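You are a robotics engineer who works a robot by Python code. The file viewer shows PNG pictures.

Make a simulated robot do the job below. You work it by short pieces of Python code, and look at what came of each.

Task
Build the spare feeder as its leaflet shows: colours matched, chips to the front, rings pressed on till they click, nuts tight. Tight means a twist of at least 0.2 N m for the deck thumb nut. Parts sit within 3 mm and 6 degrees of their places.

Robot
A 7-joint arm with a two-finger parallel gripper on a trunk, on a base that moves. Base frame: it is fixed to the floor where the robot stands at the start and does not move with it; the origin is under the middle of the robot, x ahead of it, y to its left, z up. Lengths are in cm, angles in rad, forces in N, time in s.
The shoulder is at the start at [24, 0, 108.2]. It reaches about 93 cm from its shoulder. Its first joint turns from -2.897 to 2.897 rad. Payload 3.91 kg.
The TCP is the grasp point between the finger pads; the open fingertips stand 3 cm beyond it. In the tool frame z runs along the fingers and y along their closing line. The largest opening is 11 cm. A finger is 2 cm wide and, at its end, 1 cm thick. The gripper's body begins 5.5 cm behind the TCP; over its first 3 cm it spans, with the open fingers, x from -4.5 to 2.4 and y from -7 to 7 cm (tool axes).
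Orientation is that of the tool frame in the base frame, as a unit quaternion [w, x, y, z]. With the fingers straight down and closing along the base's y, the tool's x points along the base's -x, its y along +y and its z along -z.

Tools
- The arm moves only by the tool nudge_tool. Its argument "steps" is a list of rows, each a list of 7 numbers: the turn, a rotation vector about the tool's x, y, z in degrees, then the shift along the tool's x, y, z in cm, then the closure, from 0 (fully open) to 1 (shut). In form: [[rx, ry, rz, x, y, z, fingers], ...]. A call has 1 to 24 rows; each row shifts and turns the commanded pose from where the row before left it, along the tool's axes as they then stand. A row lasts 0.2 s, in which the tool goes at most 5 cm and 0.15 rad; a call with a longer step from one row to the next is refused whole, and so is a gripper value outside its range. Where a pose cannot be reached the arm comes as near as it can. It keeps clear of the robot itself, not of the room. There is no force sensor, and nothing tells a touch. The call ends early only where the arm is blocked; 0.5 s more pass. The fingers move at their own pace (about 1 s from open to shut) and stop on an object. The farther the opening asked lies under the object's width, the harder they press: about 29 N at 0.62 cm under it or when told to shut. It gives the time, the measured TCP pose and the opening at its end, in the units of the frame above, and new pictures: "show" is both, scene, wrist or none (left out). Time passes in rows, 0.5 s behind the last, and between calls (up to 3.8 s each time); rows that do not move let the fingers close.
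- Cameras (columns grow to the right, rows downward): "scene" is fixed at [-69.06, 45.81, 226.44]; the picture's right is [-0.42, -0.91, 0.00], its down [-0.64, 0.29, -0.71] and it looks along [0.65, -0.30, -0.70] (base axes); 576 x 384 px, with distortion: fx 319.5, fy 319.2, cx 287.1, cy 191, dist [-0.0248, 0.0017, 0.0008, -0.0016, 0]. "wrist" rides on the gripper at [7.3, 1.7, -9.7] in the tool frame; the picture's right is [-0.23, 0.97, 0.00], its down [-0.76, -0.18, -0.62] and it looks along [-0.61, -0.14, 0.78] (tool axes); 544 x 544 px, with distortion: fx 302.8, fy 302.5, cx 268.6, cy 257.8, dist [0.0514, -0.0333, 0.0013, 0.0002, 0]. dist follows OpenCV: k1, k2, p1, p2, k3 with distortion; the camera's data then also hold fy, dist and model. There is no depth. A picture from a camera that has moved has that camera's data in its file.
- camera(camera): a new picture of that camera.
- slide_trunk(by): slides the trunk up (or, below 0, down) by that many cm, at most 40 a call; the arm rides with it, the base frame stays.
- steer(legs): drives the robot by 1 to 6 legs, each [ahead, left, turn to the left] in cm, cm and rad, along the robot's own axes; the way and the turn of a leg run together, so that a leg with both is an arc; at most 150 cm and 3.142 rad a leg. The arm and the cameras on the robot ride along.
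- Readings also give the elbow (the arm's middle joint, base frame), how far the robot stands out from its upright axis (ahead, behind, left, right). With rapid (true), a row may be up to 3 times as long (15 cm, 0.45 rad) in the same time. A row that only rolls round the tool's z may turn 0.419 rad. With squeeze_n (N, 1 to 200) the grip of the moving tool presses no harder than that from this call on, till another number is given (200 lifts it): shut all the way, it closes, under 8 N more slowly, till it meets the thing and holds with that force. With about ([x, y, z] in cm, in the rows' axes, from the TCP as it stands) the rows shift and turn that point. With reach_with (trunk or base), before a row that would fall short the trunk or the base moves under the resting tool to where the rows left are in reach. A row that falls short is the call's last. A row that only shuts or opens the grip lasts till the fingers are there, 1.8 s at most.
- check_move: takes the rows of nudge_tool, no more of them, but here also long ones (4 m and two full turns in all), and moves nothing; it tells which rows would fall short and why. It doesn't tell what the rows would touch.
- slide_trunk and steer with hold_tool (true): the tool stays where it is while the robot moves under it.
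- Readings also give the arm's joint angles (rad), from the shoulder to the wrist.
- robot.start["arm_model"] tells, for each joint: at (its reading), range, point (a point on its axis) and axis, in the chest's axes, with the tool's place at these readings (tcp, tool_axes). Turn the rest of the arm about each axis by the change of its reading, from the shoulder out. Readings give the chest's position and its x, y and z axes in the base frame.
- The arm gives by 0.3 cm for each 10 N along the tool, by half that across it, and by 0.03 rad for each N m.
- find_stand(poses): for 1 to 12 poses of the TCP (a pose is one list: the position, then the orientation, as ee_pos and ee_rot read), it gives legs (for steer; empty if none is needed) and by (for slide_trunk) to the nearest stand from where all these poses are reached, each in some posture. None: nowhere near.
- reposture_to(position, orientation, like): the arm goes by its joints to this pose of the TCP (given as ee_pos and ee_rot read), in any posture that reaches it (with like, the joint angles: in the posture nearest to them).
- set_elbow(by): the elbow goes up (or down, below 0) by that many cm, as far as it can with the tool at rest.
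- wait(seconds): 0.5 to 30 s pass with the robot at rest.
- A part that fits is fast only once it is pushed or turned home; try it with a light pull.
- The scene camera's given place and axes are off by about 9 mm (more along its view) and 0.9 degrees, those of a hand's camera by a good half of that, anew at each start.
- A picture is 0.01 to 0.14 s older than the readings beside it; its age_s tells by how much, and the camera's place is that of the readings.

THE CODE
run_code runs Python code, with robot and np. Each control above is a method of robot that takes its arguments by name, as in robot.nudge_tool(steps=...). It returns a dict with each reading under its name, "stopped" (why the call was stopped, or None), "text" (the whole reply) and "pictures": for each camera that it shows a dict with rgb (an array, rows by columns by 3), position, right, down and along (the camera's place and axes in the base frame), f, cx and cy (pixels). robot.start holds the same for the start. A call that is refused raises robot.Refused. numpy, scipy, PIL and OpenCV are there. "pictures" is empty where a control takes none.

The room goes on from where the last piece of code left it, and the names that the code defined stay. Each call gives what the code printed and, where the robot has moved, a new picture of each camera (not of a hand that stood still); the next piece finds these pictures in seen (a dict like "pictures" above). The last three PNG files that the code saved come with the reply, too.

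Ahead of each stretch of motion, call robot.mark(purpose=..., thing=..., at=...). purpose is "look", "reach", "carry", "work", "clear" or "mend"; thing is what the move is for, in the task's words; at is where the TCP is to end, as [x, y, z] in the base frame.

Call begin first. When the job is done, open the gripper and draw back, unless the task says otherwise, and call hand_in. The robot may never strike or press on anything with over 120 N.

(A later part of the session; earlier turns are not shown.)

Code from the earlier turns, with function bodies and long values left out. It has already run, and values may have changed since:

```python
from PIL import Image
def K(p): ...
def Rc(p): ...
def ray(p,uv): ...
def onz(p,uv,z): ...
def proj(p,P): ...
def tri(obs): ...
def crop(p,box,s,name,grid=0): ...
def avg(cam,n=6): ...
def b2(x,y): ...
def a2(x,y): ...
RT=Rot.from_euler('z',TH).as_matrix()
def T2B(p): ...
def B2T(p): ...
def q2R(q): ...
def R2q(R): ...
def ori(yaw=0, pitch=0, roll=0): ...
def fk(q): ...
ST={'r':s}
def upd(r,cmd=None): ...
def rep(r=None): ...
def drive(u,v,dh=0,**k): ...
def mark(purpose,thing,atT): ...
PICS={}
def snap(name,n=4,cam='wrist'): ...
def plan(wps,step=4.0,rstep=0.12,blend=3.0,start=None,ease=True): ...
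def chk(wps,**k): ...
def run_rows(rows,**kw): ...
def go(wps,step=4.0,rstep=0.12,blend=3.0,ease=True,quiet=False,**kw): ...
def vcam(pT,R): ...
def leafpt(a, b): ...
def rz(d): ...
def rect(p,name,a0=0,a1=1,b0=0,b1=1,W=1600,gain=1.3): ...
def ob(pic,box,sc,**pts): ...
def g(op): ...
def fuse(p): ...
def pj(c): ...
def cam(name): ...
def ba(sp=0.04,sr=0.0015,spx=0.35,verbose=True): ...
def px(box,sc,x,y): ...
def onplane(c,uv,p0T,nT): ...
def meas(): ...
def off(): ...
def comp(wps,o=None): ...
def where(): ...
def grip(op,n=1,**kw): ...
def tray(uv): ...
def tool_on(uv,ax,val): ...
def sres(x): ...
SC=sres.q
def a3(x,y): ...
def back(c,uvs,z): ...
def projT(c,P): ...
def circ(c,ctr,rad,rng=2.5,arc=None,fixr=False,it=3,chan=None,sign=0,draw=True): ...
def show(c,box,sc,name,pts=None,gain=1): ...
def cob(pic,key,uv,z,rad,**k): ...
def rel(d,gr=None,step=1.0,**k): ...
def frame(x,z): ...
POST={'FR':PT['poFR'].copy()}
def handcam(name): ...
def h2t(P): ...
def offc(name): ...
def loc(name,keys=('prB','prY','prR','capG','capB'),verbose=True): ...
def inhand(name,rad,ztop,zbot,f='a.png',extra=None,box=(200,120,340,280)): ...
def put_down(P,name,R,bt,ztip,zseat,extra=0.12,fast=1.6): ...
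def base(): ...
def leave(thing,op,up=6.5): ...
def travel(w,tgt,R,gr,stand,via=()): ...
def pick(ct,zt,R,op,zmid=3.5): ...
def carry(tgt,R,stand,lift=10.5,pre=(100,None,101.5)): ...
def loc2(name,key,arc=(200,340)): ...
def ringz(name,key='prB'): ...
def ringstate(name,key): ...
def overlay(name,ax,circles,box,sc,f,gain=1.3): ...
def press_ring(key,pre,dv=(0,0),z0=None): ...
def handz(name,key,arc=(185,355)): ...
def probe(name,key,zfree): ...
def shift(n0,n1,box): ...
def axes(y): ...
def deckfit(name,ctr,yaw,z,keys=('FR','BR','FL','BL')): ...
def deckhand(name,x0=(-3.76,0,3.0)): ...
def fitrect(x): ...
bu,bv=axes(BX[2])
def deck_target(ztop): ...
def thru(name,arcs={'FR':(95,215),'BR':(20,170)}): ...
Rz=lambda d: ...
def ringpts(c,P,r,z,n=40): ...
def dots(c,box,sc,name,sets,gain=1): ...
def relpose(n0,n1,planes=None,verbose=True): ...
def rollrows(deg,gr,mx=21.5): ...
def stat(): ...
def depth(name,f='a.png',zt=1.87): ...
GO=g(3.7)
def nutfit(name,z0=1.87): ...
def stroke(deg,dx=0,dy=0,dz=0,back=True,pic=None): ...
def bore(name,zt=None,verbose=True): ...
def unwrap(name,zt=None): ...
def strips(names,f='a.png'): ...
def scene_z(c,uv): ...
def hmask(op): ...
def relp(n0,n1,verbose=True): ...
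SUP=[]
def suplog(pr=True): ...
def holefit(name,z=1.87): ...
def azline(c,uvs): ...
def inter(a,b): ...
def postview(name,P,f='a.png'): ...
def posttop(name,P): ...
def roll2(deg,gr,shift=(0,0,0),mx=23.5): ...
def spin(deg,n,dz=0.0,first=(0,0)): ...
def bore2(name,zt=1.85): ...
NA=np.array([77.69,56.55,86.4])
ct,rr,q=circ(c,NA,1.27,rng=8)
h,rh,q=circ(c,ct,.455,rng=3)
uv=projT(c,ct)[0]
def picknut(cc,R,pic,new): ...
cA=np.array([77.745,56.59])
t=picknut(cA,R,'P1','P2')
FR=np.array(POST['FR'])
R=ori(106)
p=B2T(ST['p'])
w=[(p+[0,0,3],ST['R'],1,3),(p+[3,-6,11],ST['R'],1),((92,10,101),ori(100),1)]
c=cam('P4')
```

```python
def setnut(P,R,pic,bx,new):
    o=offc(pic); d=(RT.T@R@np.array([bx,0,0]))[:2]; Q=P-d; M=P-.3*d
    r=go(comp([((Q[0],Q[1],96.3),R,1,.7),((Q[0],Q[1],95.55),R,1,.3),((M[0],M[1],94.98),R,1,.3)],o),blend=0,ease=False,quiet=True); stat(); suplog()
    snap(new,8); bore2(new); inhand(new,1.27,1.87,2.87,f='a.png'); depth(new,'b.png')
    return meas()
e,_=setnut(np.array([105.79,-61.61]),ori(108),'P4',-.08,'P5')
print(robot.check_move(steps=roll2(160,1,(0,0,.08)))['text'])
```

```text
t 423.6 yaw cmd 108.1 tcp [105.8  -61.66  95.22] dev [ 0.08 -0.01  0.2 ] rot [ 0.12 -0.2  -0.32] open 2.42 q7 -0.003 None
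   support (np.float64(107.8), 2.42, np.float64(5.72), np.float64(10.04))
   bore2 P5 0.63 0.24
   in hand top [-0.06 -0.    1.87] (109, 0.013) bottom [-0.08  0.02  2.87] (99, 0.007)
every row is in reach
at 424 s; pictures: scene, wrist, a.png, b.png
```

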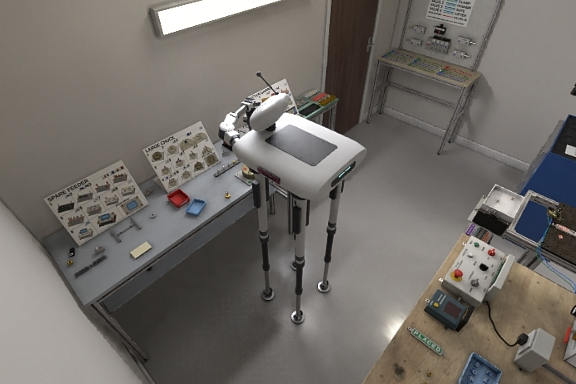

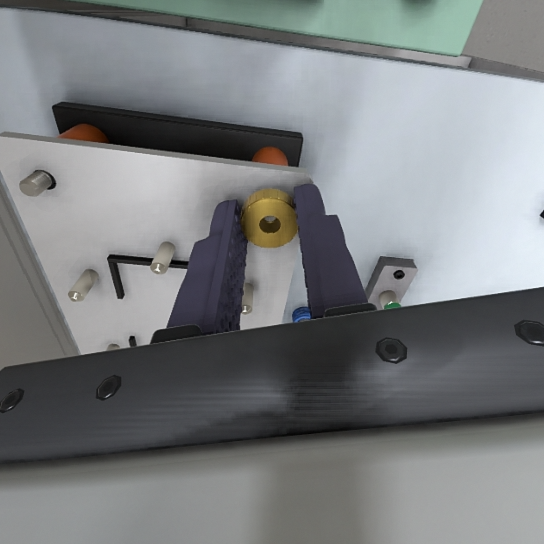

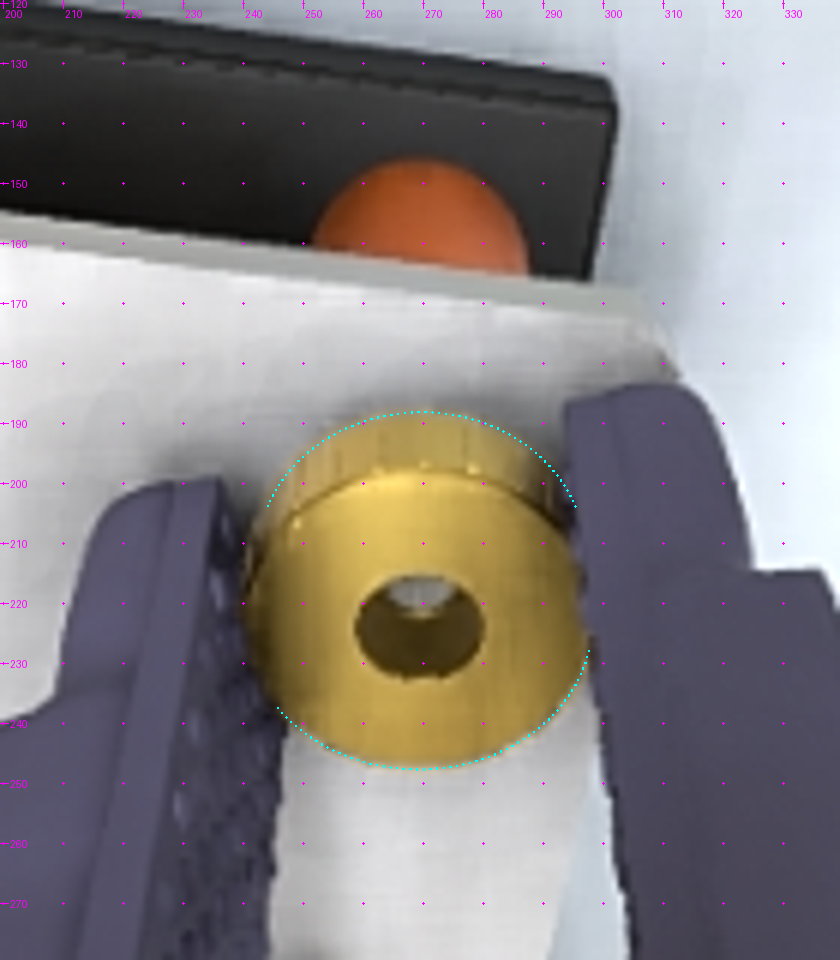

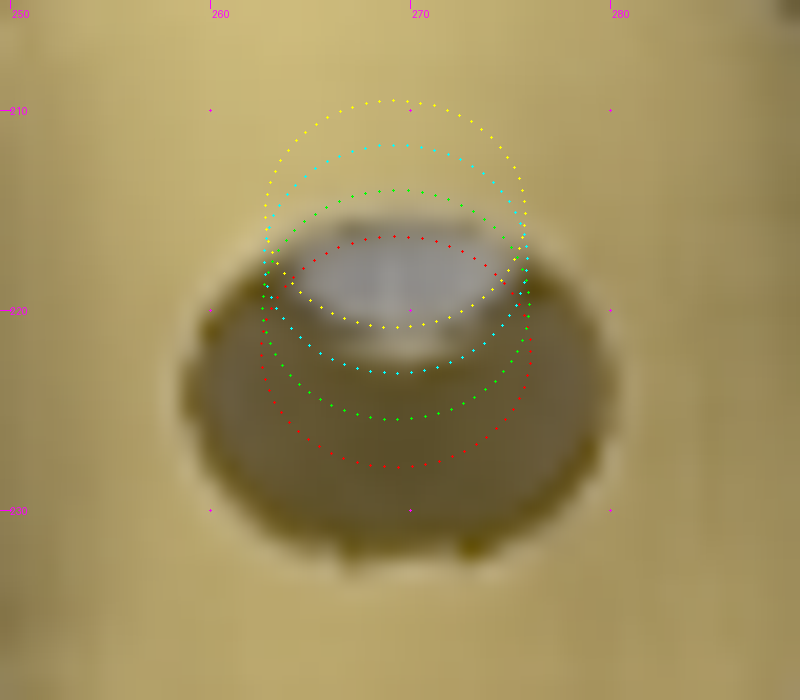

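```python
mark('work','deck thumb nut',(FR[0],FR[1],94.65))
r=run_rows(roll2(160,1,(0,0,.05))+[[0,0,0,0,0,0,GO]]+roll2(-160,GO)); stat(); snap('P6',8); t=nutfit('P6'); bore2('P6',t[2]); holefit('P6',t[2])
if 1.4<t[2]<2.0 and np.hypot(t[0],t[1])<.25:
    r=spin(160,4,dz=.04,first=(float(np.clip(t[0],-.08,.08))*.7,float(np.clip(t[1],-.1,.1))*.8)); snap('P7',8); t=nutfit('P7'); bore2('P7',t[2]); depth('P7','a.png',t[2]); print(r['joint angles'],B2T(r['elbow']))
```

```text
t 428.0 yaw cmd 108.1 tcp [105.85 -61.6   94.92] dev [ 0.13  0.04 -0.05] rot [0.03 0.06 0.39] open 3.76 q7 -0.016 None
   nut top (tool) [0.159 0.026 1.398] 1.27 (97, 0.009)
   bore2 P6 0.61 0.36
   hole (tool) [0.149 0.028 1.398] 0.449 (113, 0.009)
at 428 s; pictures: scene, wrist
```

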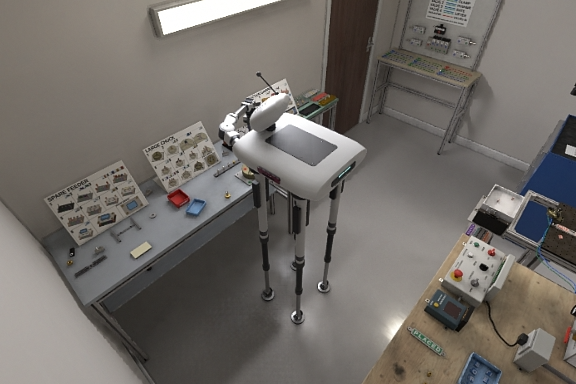

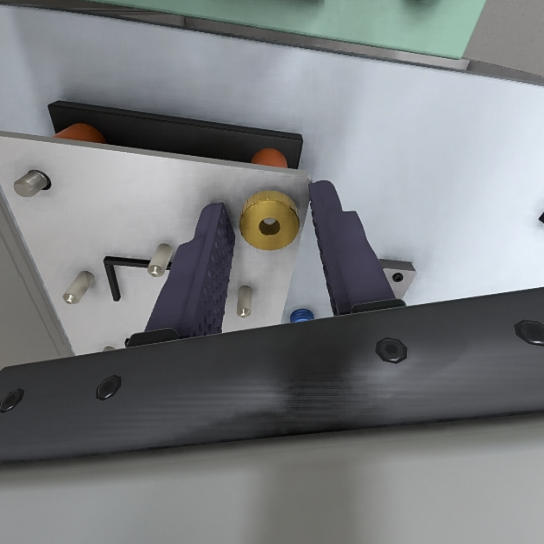

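```python
x=relp('P5','P6'); zt=1.87+x[2]+.055; t=holefit('P6',zt); bore2('P6',zt)
if np.hypot(t[0],t[1])<.15:
    r=spin(160,4,dz=.03,first=(float(t[0])*.7,float(t[1])*.7)); snap('P7',8); x=relp('P6','P7'); zt=zt+x[2]+.222; t=holefit('P7',zt); nutfit('P7'); bore2('P7',zt); depth('P7','a.png',zt); print(r['joint angles'],B2T(r['elbow']))
```

```text
P5 P6 shift [-0.008  0.014 -0.237] turn [-0.173  0.28   0.598] 32 0.09
   hole (tool) [-0.031 -0.012  1.688] 0.46 (113, 0.009)
   bore2 P6 0.68 0.35
t 449.9 yaw cmd 108.1 tcp [105.72 -61.52  94.9 ] dev [-0.    0.1   0.05] rot [0.14 0.12 0.37] open 3.68 q7 -0.017 None
P6 P7 shift [-0.011  0.155 -0.056] turn [-0.109  0.056 -0.134] 40 0.14
   hole (tool) [0.072 0.015 1.854] 0.458 (102, 0.011)
   nut top (tool) [0.295 0.055 1.538] 1.27 (92, 0.008)
   bore2 P7 0.47 0.39
[0.024, 1.789, 1.677, 1.264, 1.328, 1.539, -0.017] [ 91.82912424 -27.98663326 115.66      ]
at 450 s; pictures: scene, wrist, a.png
```

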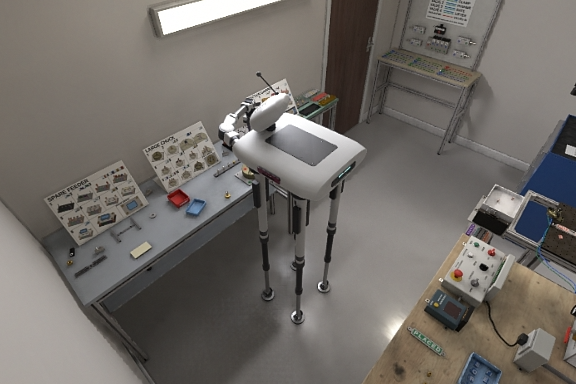

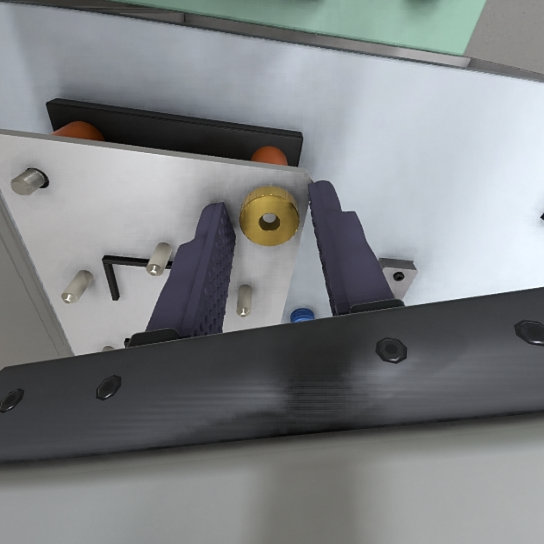

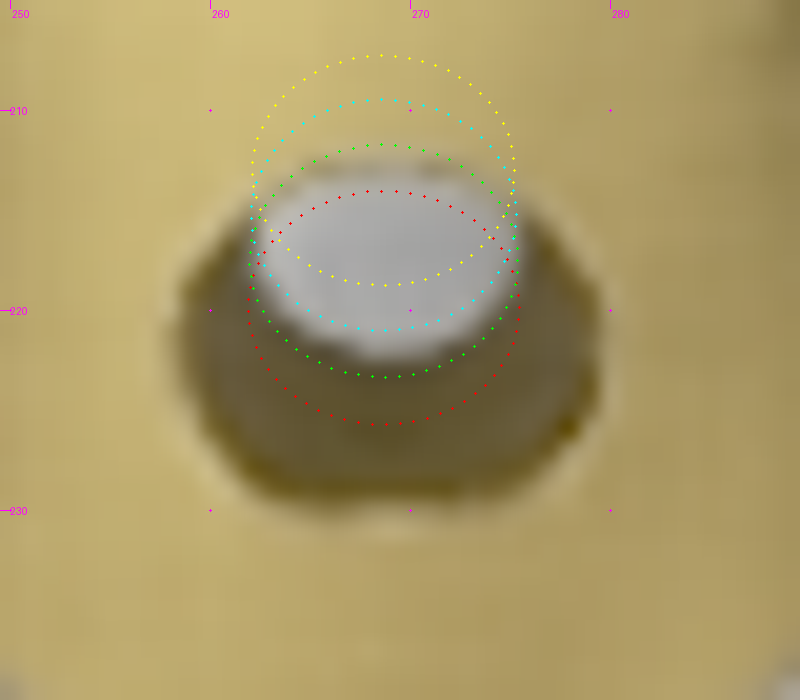

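```python
r=spin(160,3,dz=.055,first=(.06,.01)); snap('P8',8); x=relp('P7','P8'); zt=zt+x[2]+.167; print(zt); t=holefit('P8',zt); bore2('P8',zt)
r=run_rows([[0,0,0,0,0,0,1]]+roll2(157.5,1)); stat(); snap('P9',10); bore2('P9',zt); depth('P9','a.png',zt); strips(['P8','P9'],'b.png')
```

```text
t 465.5 yaw cmd 108.1 tcp [105.87 -61.55  94.64] dev [ 0.14  0.13 -0.05] rot [0.04 0.15 0.26] open 3.72 q7 -0.016 None
P7 P8 shift [ 0.039 -0.061 -0.171] turn [-0.059  0.055 -0.069] 34 0.1
1.8506327868011936
   hole (tool) [1.000e-03 3.100e-02 1.851e+00] 0.463 (96, 0.005)
   bore2 P8 0.32 0.4
t 468.7 yaw cmd -49.4 tcp [105.76 -61.75  94.62] dev [ 0.03 -0.07 -0.07] rot [ 0.1  -0.03  0.04] open 2.5 q7 2.721 None
   bore2 P9 0.24 0.43
at 469 s; pictures: scene, wrist, a.png, b.png
```

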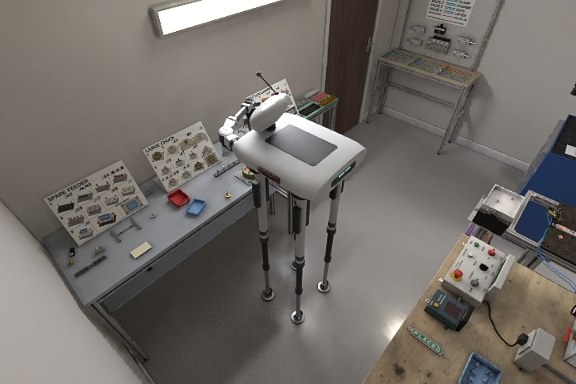

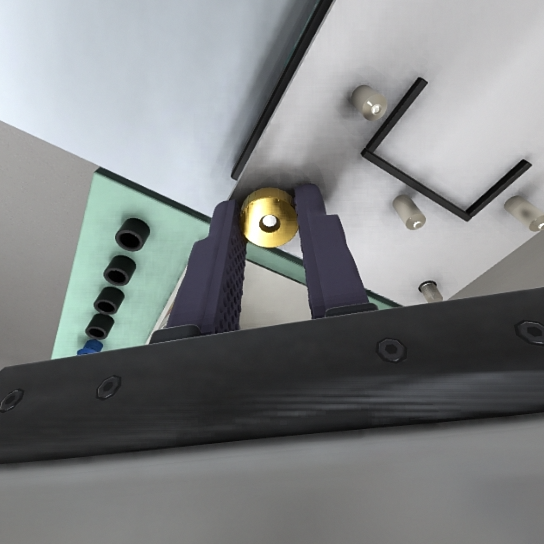

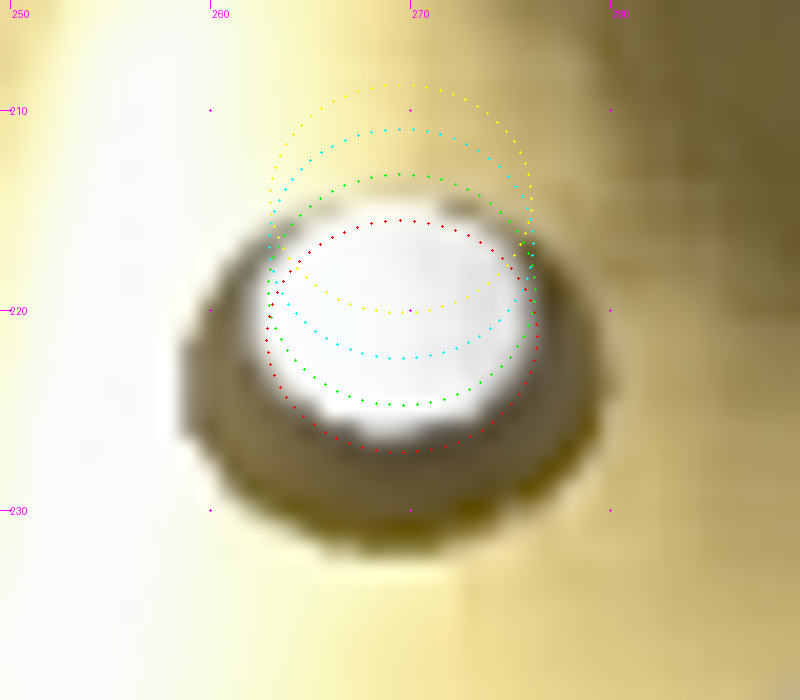

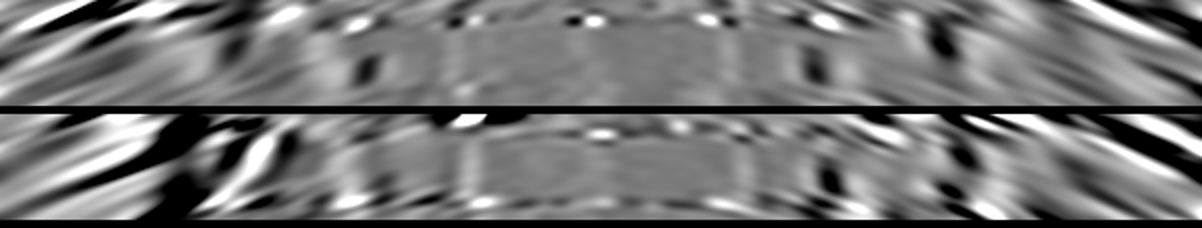

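```python
r=run_rows([[0,0,0,0,0,0,GO]]+roll2(-150,GO)+[[0,0,0,0,0,0,1]]+roll2(130,1)); stat(); snap('P10',10); bore2('P10',zt)
r=run_rows([[0,0,1.25,0,0,0,1]]*6); stat(); snap('P11',10); bore2('P11',zt); strips(['P9','P10','P11'])
```

```text
t 474.5 yaw cmd -29.4 tcp [105.8  -61.74  94.67] dev [ 0.06 -0.06 -0.02] rot [0.07 0.1  0.18] open 2.44 q7 2.372 None
   bore2 P10 0.22 0.45
t 476.0 yaw cmd -36.9 tcp [105.76 -61.71  94.64] dev [ 0.03 -0.03 -0.05] rot [ 0.01 -0.03  0.66] open 2.44 q7 2.491 None
   bore2 P11 0.24 0.45
at 476 s; pictures: scene, wrist, a.png
```

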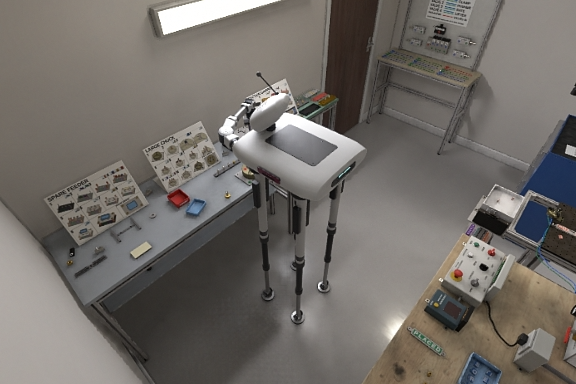

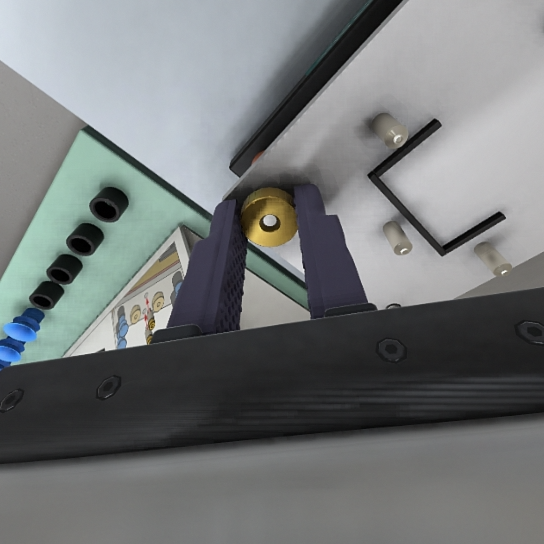

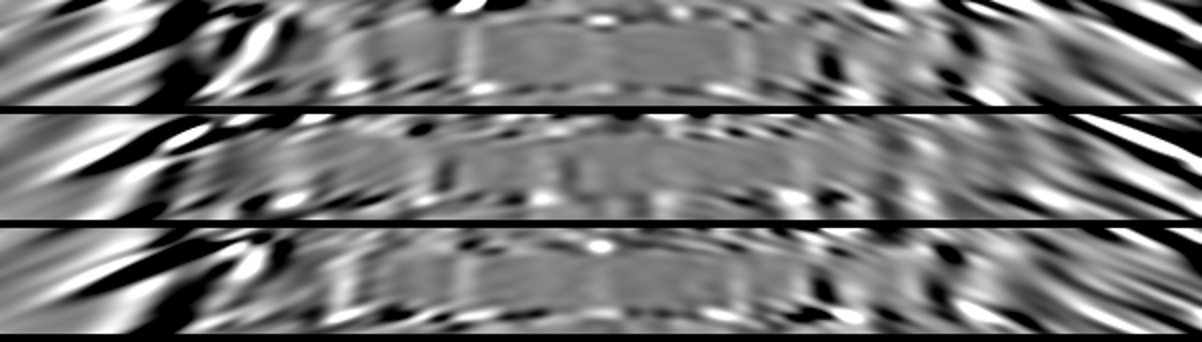

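```python
p=B2T(ST['p']); mark('clear','deck thumb nut',p+[0,0,5]); grip(4.4); stat(); snap('P12',6); relp('P11','P12')
NB=np.array([100.87,75.76,86.4]); R=ori(88)
w=[(p+[0,0,4.5],ST['R'],g(4.4),3),((98,-50,101),ori(-15),g(4.4)),((94,-12,101),ori(45),g(4.4))]
mark('reach','deck thumb nut',(NB[0],NB[1],88.25))
r=travel(w,(99.3,72.5,98),R,g(4.4),(32.8,27)); where(); print(r['stands out'],'left of TCP',r['stands out'][2]-(B2T(r['ee_pos'])[1]-base()[1]))
snap('Q1'); c=cam('Q1')
ct,rr,q=circ(c,NB,1.27,rng=8); print(ct,rr,q)
h,rh,q=circ(c,ct,.455,rng=3); print(h,rh,q)
uv=projT(c,ct)[0]; show(c,(int(uv[0])-50,int(uv[1])-50,int(uv[0])+50,int(uv[1])+50),7,'a.png')
```

```text
grip 4.43 t 476.8
t 476.8 yaw cmd -36.9 tcp [105.72 -61.61  94.67] dev [-0.01  0.08 -0.01] rot [ 0.07 -0.02  0.23] open 4.43 q7 2.499 None
P11 P12 shift [-0.006  0.012 -0.113] turn [ 0.035  0.064 -0.656] 92 0.15
t 481.6 tcpT [98.96 21.79 98.02] ypr [88.11 -0.    0.  ] open 4.43 stop None
   q [-1.431, 1.721, 1.497, 1.21, 1.456, 1.691, 1.817] elbowT [ 65.   10.8 113.9] baseT [ 32.5 -23.8] 0.009 chest z 108.23
   err T [-0.07  0.09  0.02] rot [-0.    0.    0.11]
t 486.1 tcpT [100.05  71.69  98.17] ypr [ 8.77e+01  6.00e-02 -9.00e-02] open 4.43 stop None
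   q [-1.431, 1.721, 1.497, 1.21, 1.456, 1.691, 1.817] elbowT [ 65.7  61.1 113.7] baseT [33.3 26.3] -0.006 chest z 108.19
   fused [100.02  71.7   98.14] [ 8.769e+01  7.000e-02 -1.000e-01]
[72.3, 34.0, 50.1, 34.0] left of TCP 4.667988219331377
[100.85998202  75.68498129  86.4       ] 1.3072411064434617 (99, 0.014)
[100.87158759  75.70355881  86.4       ] 0.4357122802076309 (102, 0.008)
at 486 s; pictures: scene, wrist, a.png
```

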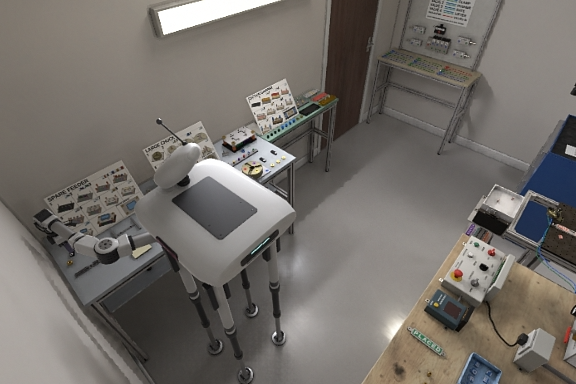

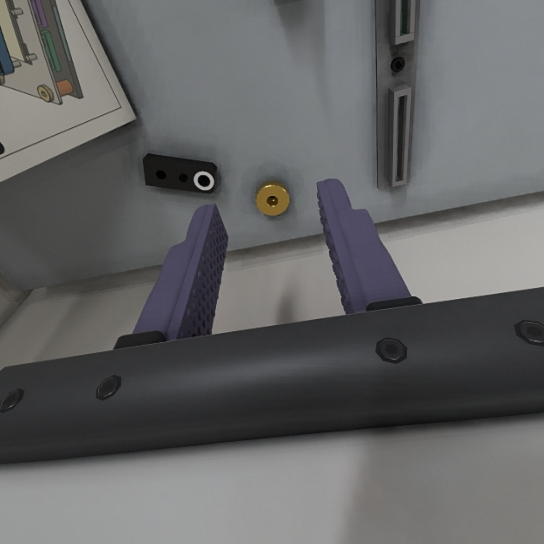

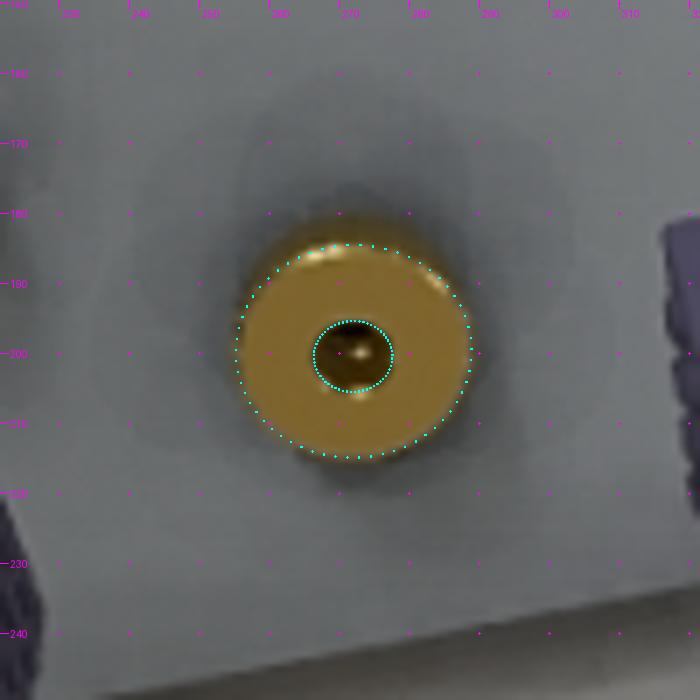

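```python
c=cam('Q1'); print('bench edge',back(c,[(300,238),(240,249),(420,215)],85).round(2)); print('link end',back(c,[(217,170),(215,190),(204,181)],85.9).round(2))
```

```text
bench edge [[ 99.56  80.74  85.  ]
 [105.21  80.5   85.  ]
 [ 89.28  81.09  85.  ]]
link end [[104.23  72.47  85.9 ]
 [104.97  73.93  85.9 ]
 [105.5   73.02  85.9 ]]
at 486 s; pictures: none, as the robot has not moved
```

```python
cB=np.array([100.865,75.70]); o=offc('Q1')
r=go(comp([([cB[0],cB[1],93.5],R,g(4.2)),([cB[0],cB[1],90.2],R,g(4.0),2),([cB[0],cB[1],88.24],R,g(3.9),1.0)],o),step=3); e,_=where()
snap('Q2'); t=holefit('Q2',e[2]-86.4); nutfit('Q2')
if abs(t[0])<.13 and abs(t[1])<.3 and not r['stopped']:
    grip(0); snap('Q3'); a,b=inhand('Q3',1.27,1.87,2.87); holefit('Q3')
```

```text
t 488.3 tcpT [100.84  75.74  88.22] ypr [ 8.802e+01 -9.000e-02 -6.000e-02] open 3.94 stop None
   q [-1.37, 1.59, 1.59, 1.038, 1.543, 1.566, 1.932] elbowT [ 67.6  60.9 108.5] baseT [33.3 26.3] -0.006 chest z 108.19
   err T [-0.06  0.04 -0.05] rot [-0.09 -0.07  0.01]
   fused [100.82  75.76  88.19] [ 8.809e+01 -1.200e-01 -3.000e-02]
   hole (tool) [0.033 0.052 1.792] 0.462 (101, 0.005)
   nut top (tool) [0.23  0.109 1.499] 1.268 (103, 0.011)
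   grip 2.49 t 488.9
   in hand top [-0.05 -0.01  1.87] (107, 0.009) bottom [-0.   -0.03  2.87] (99, 0.012)
   hole (tool) [-0.007 -0.011  1.87 ] 0.466 (102, 0.009)
at 489 s; pictures: scene, wrist, a.png
```

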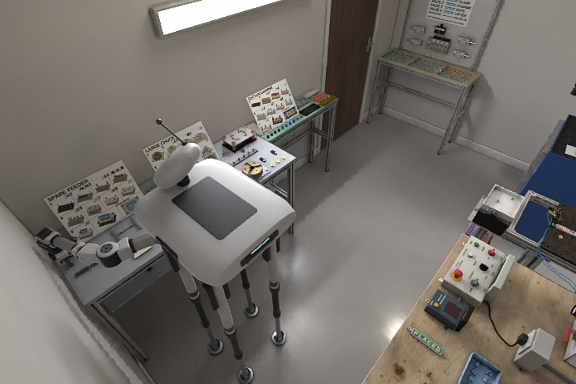

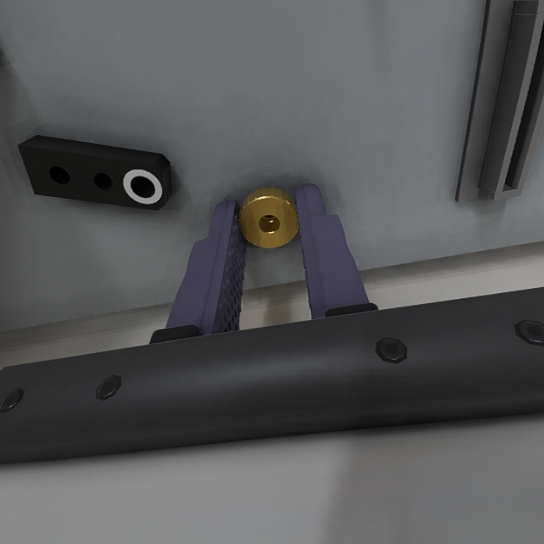

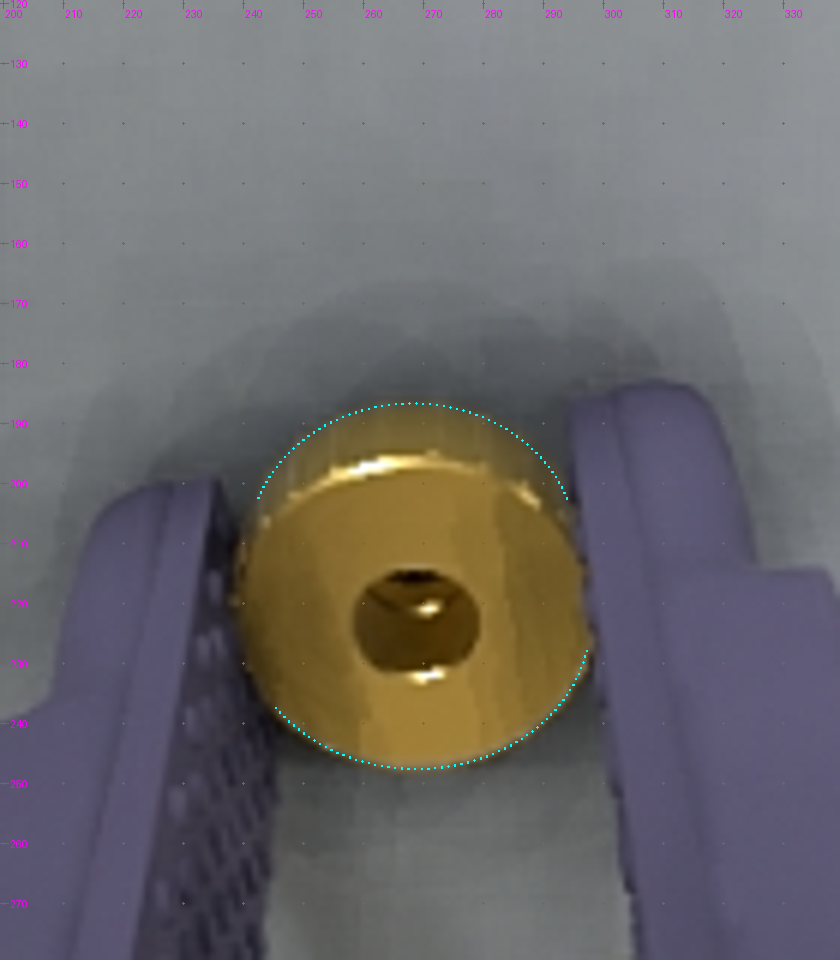

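```python
E0=np.array([104.0,-69.6,85.4]); E1=E0+[.43*27,0,27]; L=[]
for n in PICS:
    try: c=cam(n)
    except Exception: continue
    k=0
    for t_ in np.linspace(0,1,11):
        P_=E0+(E1-E0)*t_
        X=T2B(P_)-c['position']
        if X@c['along']<3: continue
        if np.hypot(X@c['right'],X@c['down'])/(X@c['along'])>1.4: continue
        uv=projT(c,P_)[0]
        if 3<uv[0]<540 and 3<uv[1]<365-0.14*uv[0]: k=t_
    if k>0: L.append((round(k,1),n))
print(sorted(L)[::-1])
crop(dict(rgb=PICS['P12']['rgb']*1.3),(40,200,340,370),4,'a.png',20)
q=avg('scene',8); crop(dict(rgb=q['rgb']*1.2),(215,70,315,160),10,'b.png',10)
print(projT(SC,[E0,E1]))
```

```text
[(np.float64(0.5), 'D5'), (np.float64(0.5), 'C4'), (np.float64(0.4), 'C5'), (np.float64(0.3), 'P10'), (np.float64(0.3), 'D6'), (np.float64(0.3), 'C6'), (np.float64(0.2), 'P9'), (np.float64(0.2), 'P12'), (np.float64(0.2), 'P11'), (np.float64(0.1), 'C1')]
[[261.89509765 135.34602947]
 [247.88074394  98.09386939]]
at 489 s; pictures: a.png, b.png
```

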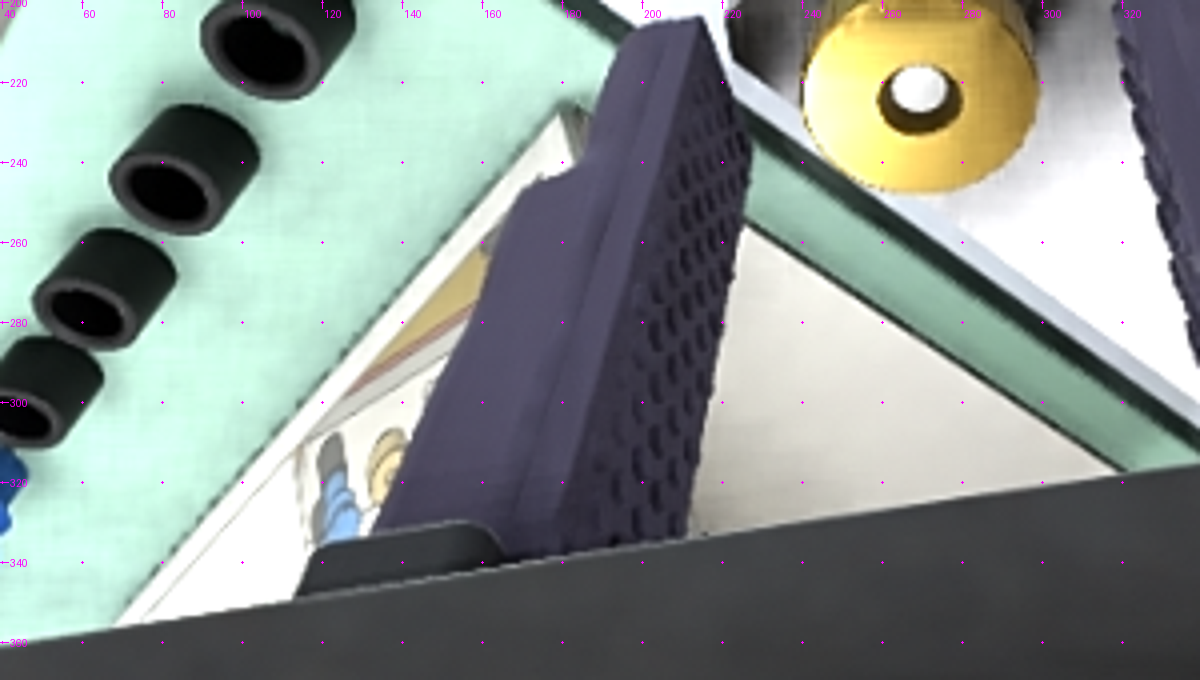

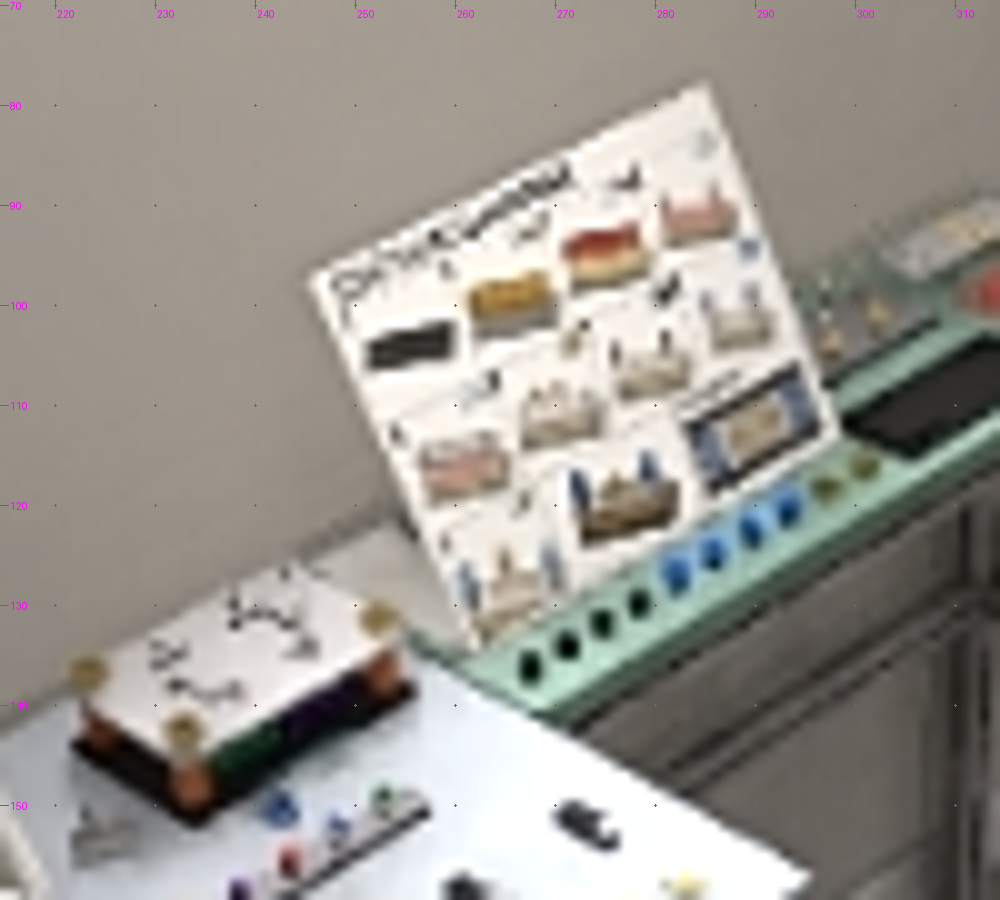

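```python
print('top corner',onplane(SC,np.array([245.2,97.3]),np.array([104,-69.6,85.]),bv), 'bottom',onplane(SC,np.array([261.8,134.8]),np.array([104,-69.6,85.]),bv))
print('P12 corner',back(cam('P12'),[(179.5,227.5)],85.3),back(cam('P12'),[(226,255.5),(321,317.5)],85.2),back(cam('P12'),[(69,356)],85.3))
W=Image.new('RGB',(1400,700))
for i,n in enumerate(['D5','C4']):
    c=cam(n); pts=projT(c,[E0+(E1-E0)*t_ for t_ in np.linspace(0,.6,13)])
    dots(c,(0,0,544,544),1.28,'a.png',[(pts,(255,0,0))],1.2); W.paste(Image.open('a.png'),(700*i,0))
W.save('a.png')
```

```text
top corner [119.01652003 -70.0966524  111.63607707] bottom [104.06055425 -69.60200276  85.87039539]
P12 corner [[103.98773293 -69.68684511  85.3       ]] [[108.13422572 -69.69322363  85.2       ]
 [119.29078446 -69.96342901  85.2       ]] [[103.39308126 -91.0800328   85.3       ]]
at 489 s; pictures: a.png
```

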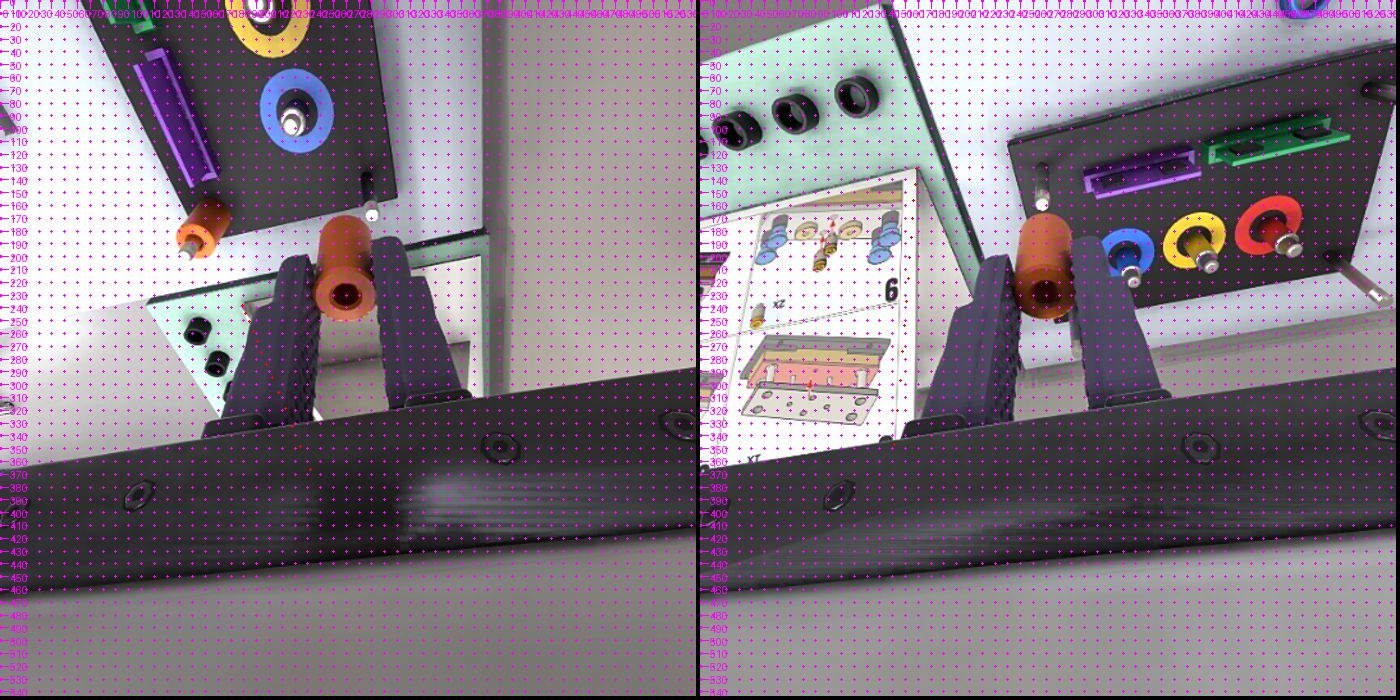

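```python
c=cam('C4'); im=c['rgb'].mean(2)
for y in (160,200,240,280,320):
    row=im[y,160:180]; j=np.argmin(np.diff(row)); P_=onplane(c,np.array([160+j+.5,y]),np.array([104,-69.65,85.]),bv); print(y,160+j+.5,P_.round(2),round((P_[0]-104)/(P_[2]-85.3),2))
c=cam('D5'); print(onplane(c,np.array([320/1.28,416/1.28]),np.array([104,-69.65,85.]),bv))
print(SUP)
```

```text
160 168.5 [105.52 -69.7   87.83] 0.6
200 168.5 [107.4  -69.76  91.05] 0.59
240 167.5 [109.01 -69.82  94.05] 0.57
280 167.5 [110.54 -69.87  96.6 ] 0.58
320 166.5 [111.84 -69.91  98.97] 0.57
[111.23225011 -69.88919752  98.31907907]
[(np.float64(10.6), 2.49, np.float64(4.82), None), (np.float64(10.5), 4.41, np.float64(4.83), None), (np.float64(-2.2), 4.6, np.float64(4.59), None), (np.float64(135.3), 2.41, np.float64(6.26), None), (np.float64(144.7), 2.42, np.float64(7.37), None), (np.float64(-30.2), 2.41, np.float64(5.04), None), (np.float64(149.9), 3.75, np.float64(8.12), None), (np.float64(105.9), 2.42, np.float64(5.77), np.float64(10.14)), (np.float64(107.8), 2.42, np.float64(5.72), np.float64(10.04))]
at 489 s; pictures: none, as the robot has not moved
```

```python
BR=np.array(POST['BR']); R=ori(45)
mark('carry','deck thumb nut',(BR[0],BR[1],95.2))
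p=B2T(ST['p']); w=[(p+[0,0,3],ST['R'],1,3),(p+[-3,-5,11],ST['R'],1),((93,40,101),ori(70),1)]
r=travel(w,(100,-56,101),R,1,(32.6,-35))
wp=comp([((113.5,-59.5,100),R,1),((BR[0],BR[1],97.7),R,1,2)]); rows,_=plan(wp,4); print(robot.check_move(steps=rows)['text'])
r=go(wp,step=4); where(); suplog()
snap('Q4'); c=cam('Q4'); a,b=inhand('Q4',1.27,1.87,2.87,f='b.png'); postview('Q4',BR); posttop('Q4',BR)
```

```text
t 493.0 tcpT [100.69   5.27 101.05] ypr [45.   -0.09  0.06] open 2.49 stop None
   q [-0.497, 1.895, 1.48, 1.806, 1.23, 1.581, 1.026] elbowT [ 88.6  39.2 119.7] baseT [33.3 26.3] -0.006 chest z 108.19
   err T [-0.01 -0.01  0.05] rot [-0.02  0.11  0.  ]
t 498.0 tcpT [100.03 -55.7  101.04] ypr [45.32 -0.    0.  ] open 2.49 stop None
   q [-0.499, 1.895, 1.48, 1.806, 1.232, 1.581, 1.026] elbowT [ 88.4 -21.3 120.2] baseT [ 32.6 -34.7] 0.0 chest z 108.11
every row is in reach
t 499.8 tcpT [116.03 -61.97  97.49] ypr [44.91 -0.    0.  ] open 2.49 stop None
   q [-0.093, 1.78, 1.639, 1.028, 1.356, 1.621, 1.426] elbowT [ 91.9 -34.9 115.2] baseT [ 32.6 -34.7] 0.0 chest z 108.32
   err T [-0.1  -0.05 -0.23] rot [ 0.05  0.07 -0.05]
   fused [116.08 -61.95  97.49] [4.486e+01 4.000e-02 4.000e-02]
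   support (np.float64(44.9), 2.49, np.float64(5.7), None)
   in hand top [-0.05 -0.01  1.87] (116, 0.008) bottom [-0.   -0.01  2.87] (112, 0.011)
   deck hole (array([116.11553109, -61.9296034 ,  91.38      ]), 0.48, (120, 0.005))
   post top (array([116.09487897, -62.00057029,  92.58      ]), 0.3, (83, 0.014))
at 500 s; pictures: scene, wrist, b.png, a.png
```

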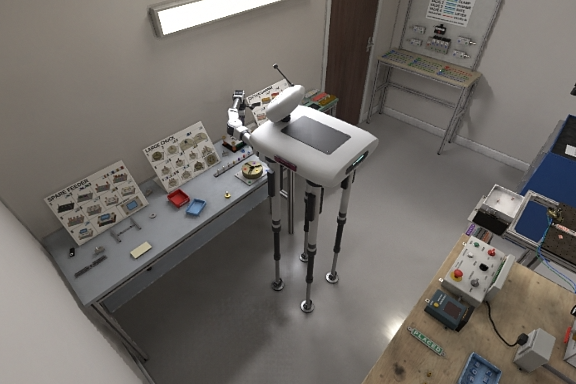

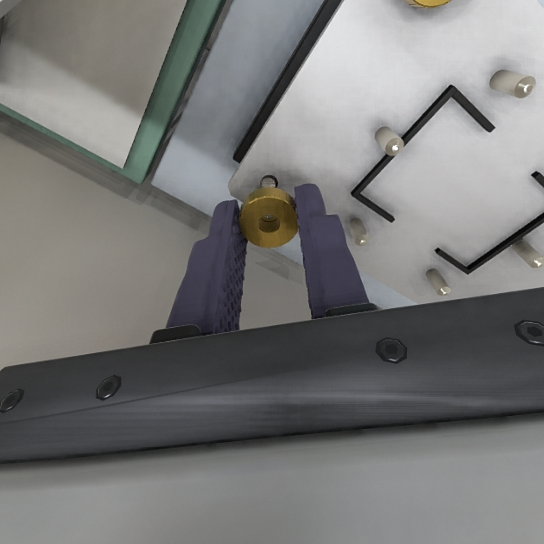

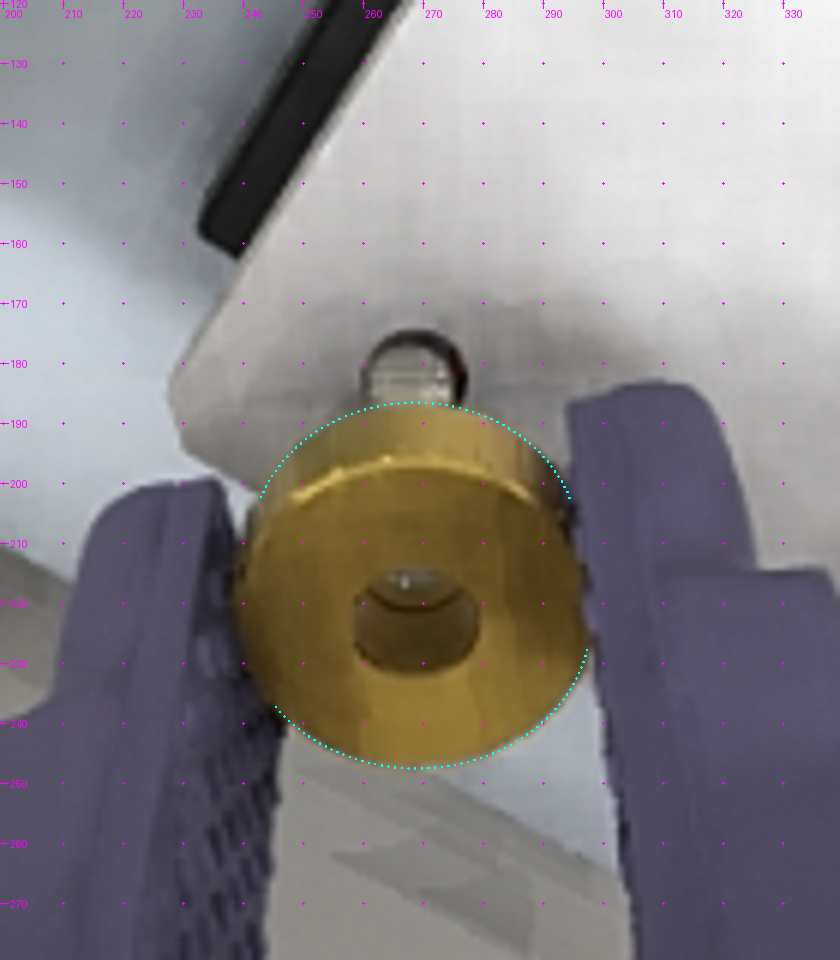

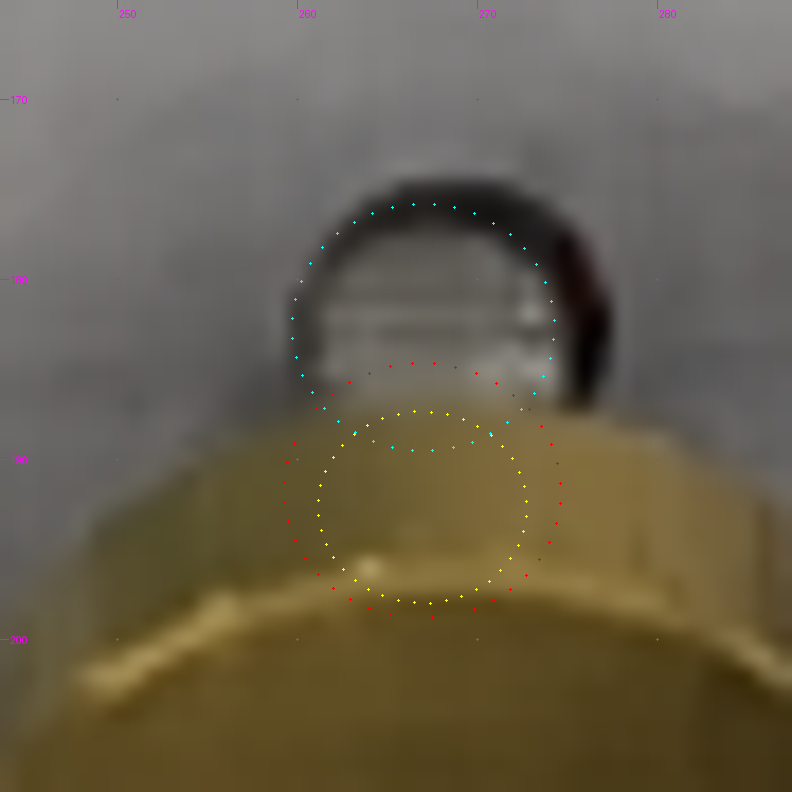

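```python
e,_=setnut(np.array([116.155,-61.97]),ori(52),'Q4',-.01,'Q5'); print(ST['r']['stands out'],ST['r']['joint angles'])
print(robot.check_move(steps=roll2(88,1,(0,0,.05)))['text'])
```

```text
t 501.6 yaw cmd 52.1 tcp [116.29 -61.92  94.93] dev [ 0.08  0.02 -0.28] rot [0.21 0.05 0.05] open 2.49 q7 1.292 None
   support (np.float64(52.1), 2.49, np.float64(5.89), np.float64(6.95))
   bore2 Q5 0.8 0.27
   in hand top [-0.07 -0.02  1.87] (95, 0.013) bottom [-0.03 -0.03  2.87] (101, 0.011)
[89.6, 34.0, 34.0, 34.2] [-0.094, 1.752, 1.663, 1.04, 1.37, 1.585, 1.292]
every row is in reach
at 502 s; pictures: scene, wrist, a.png, b.png
```

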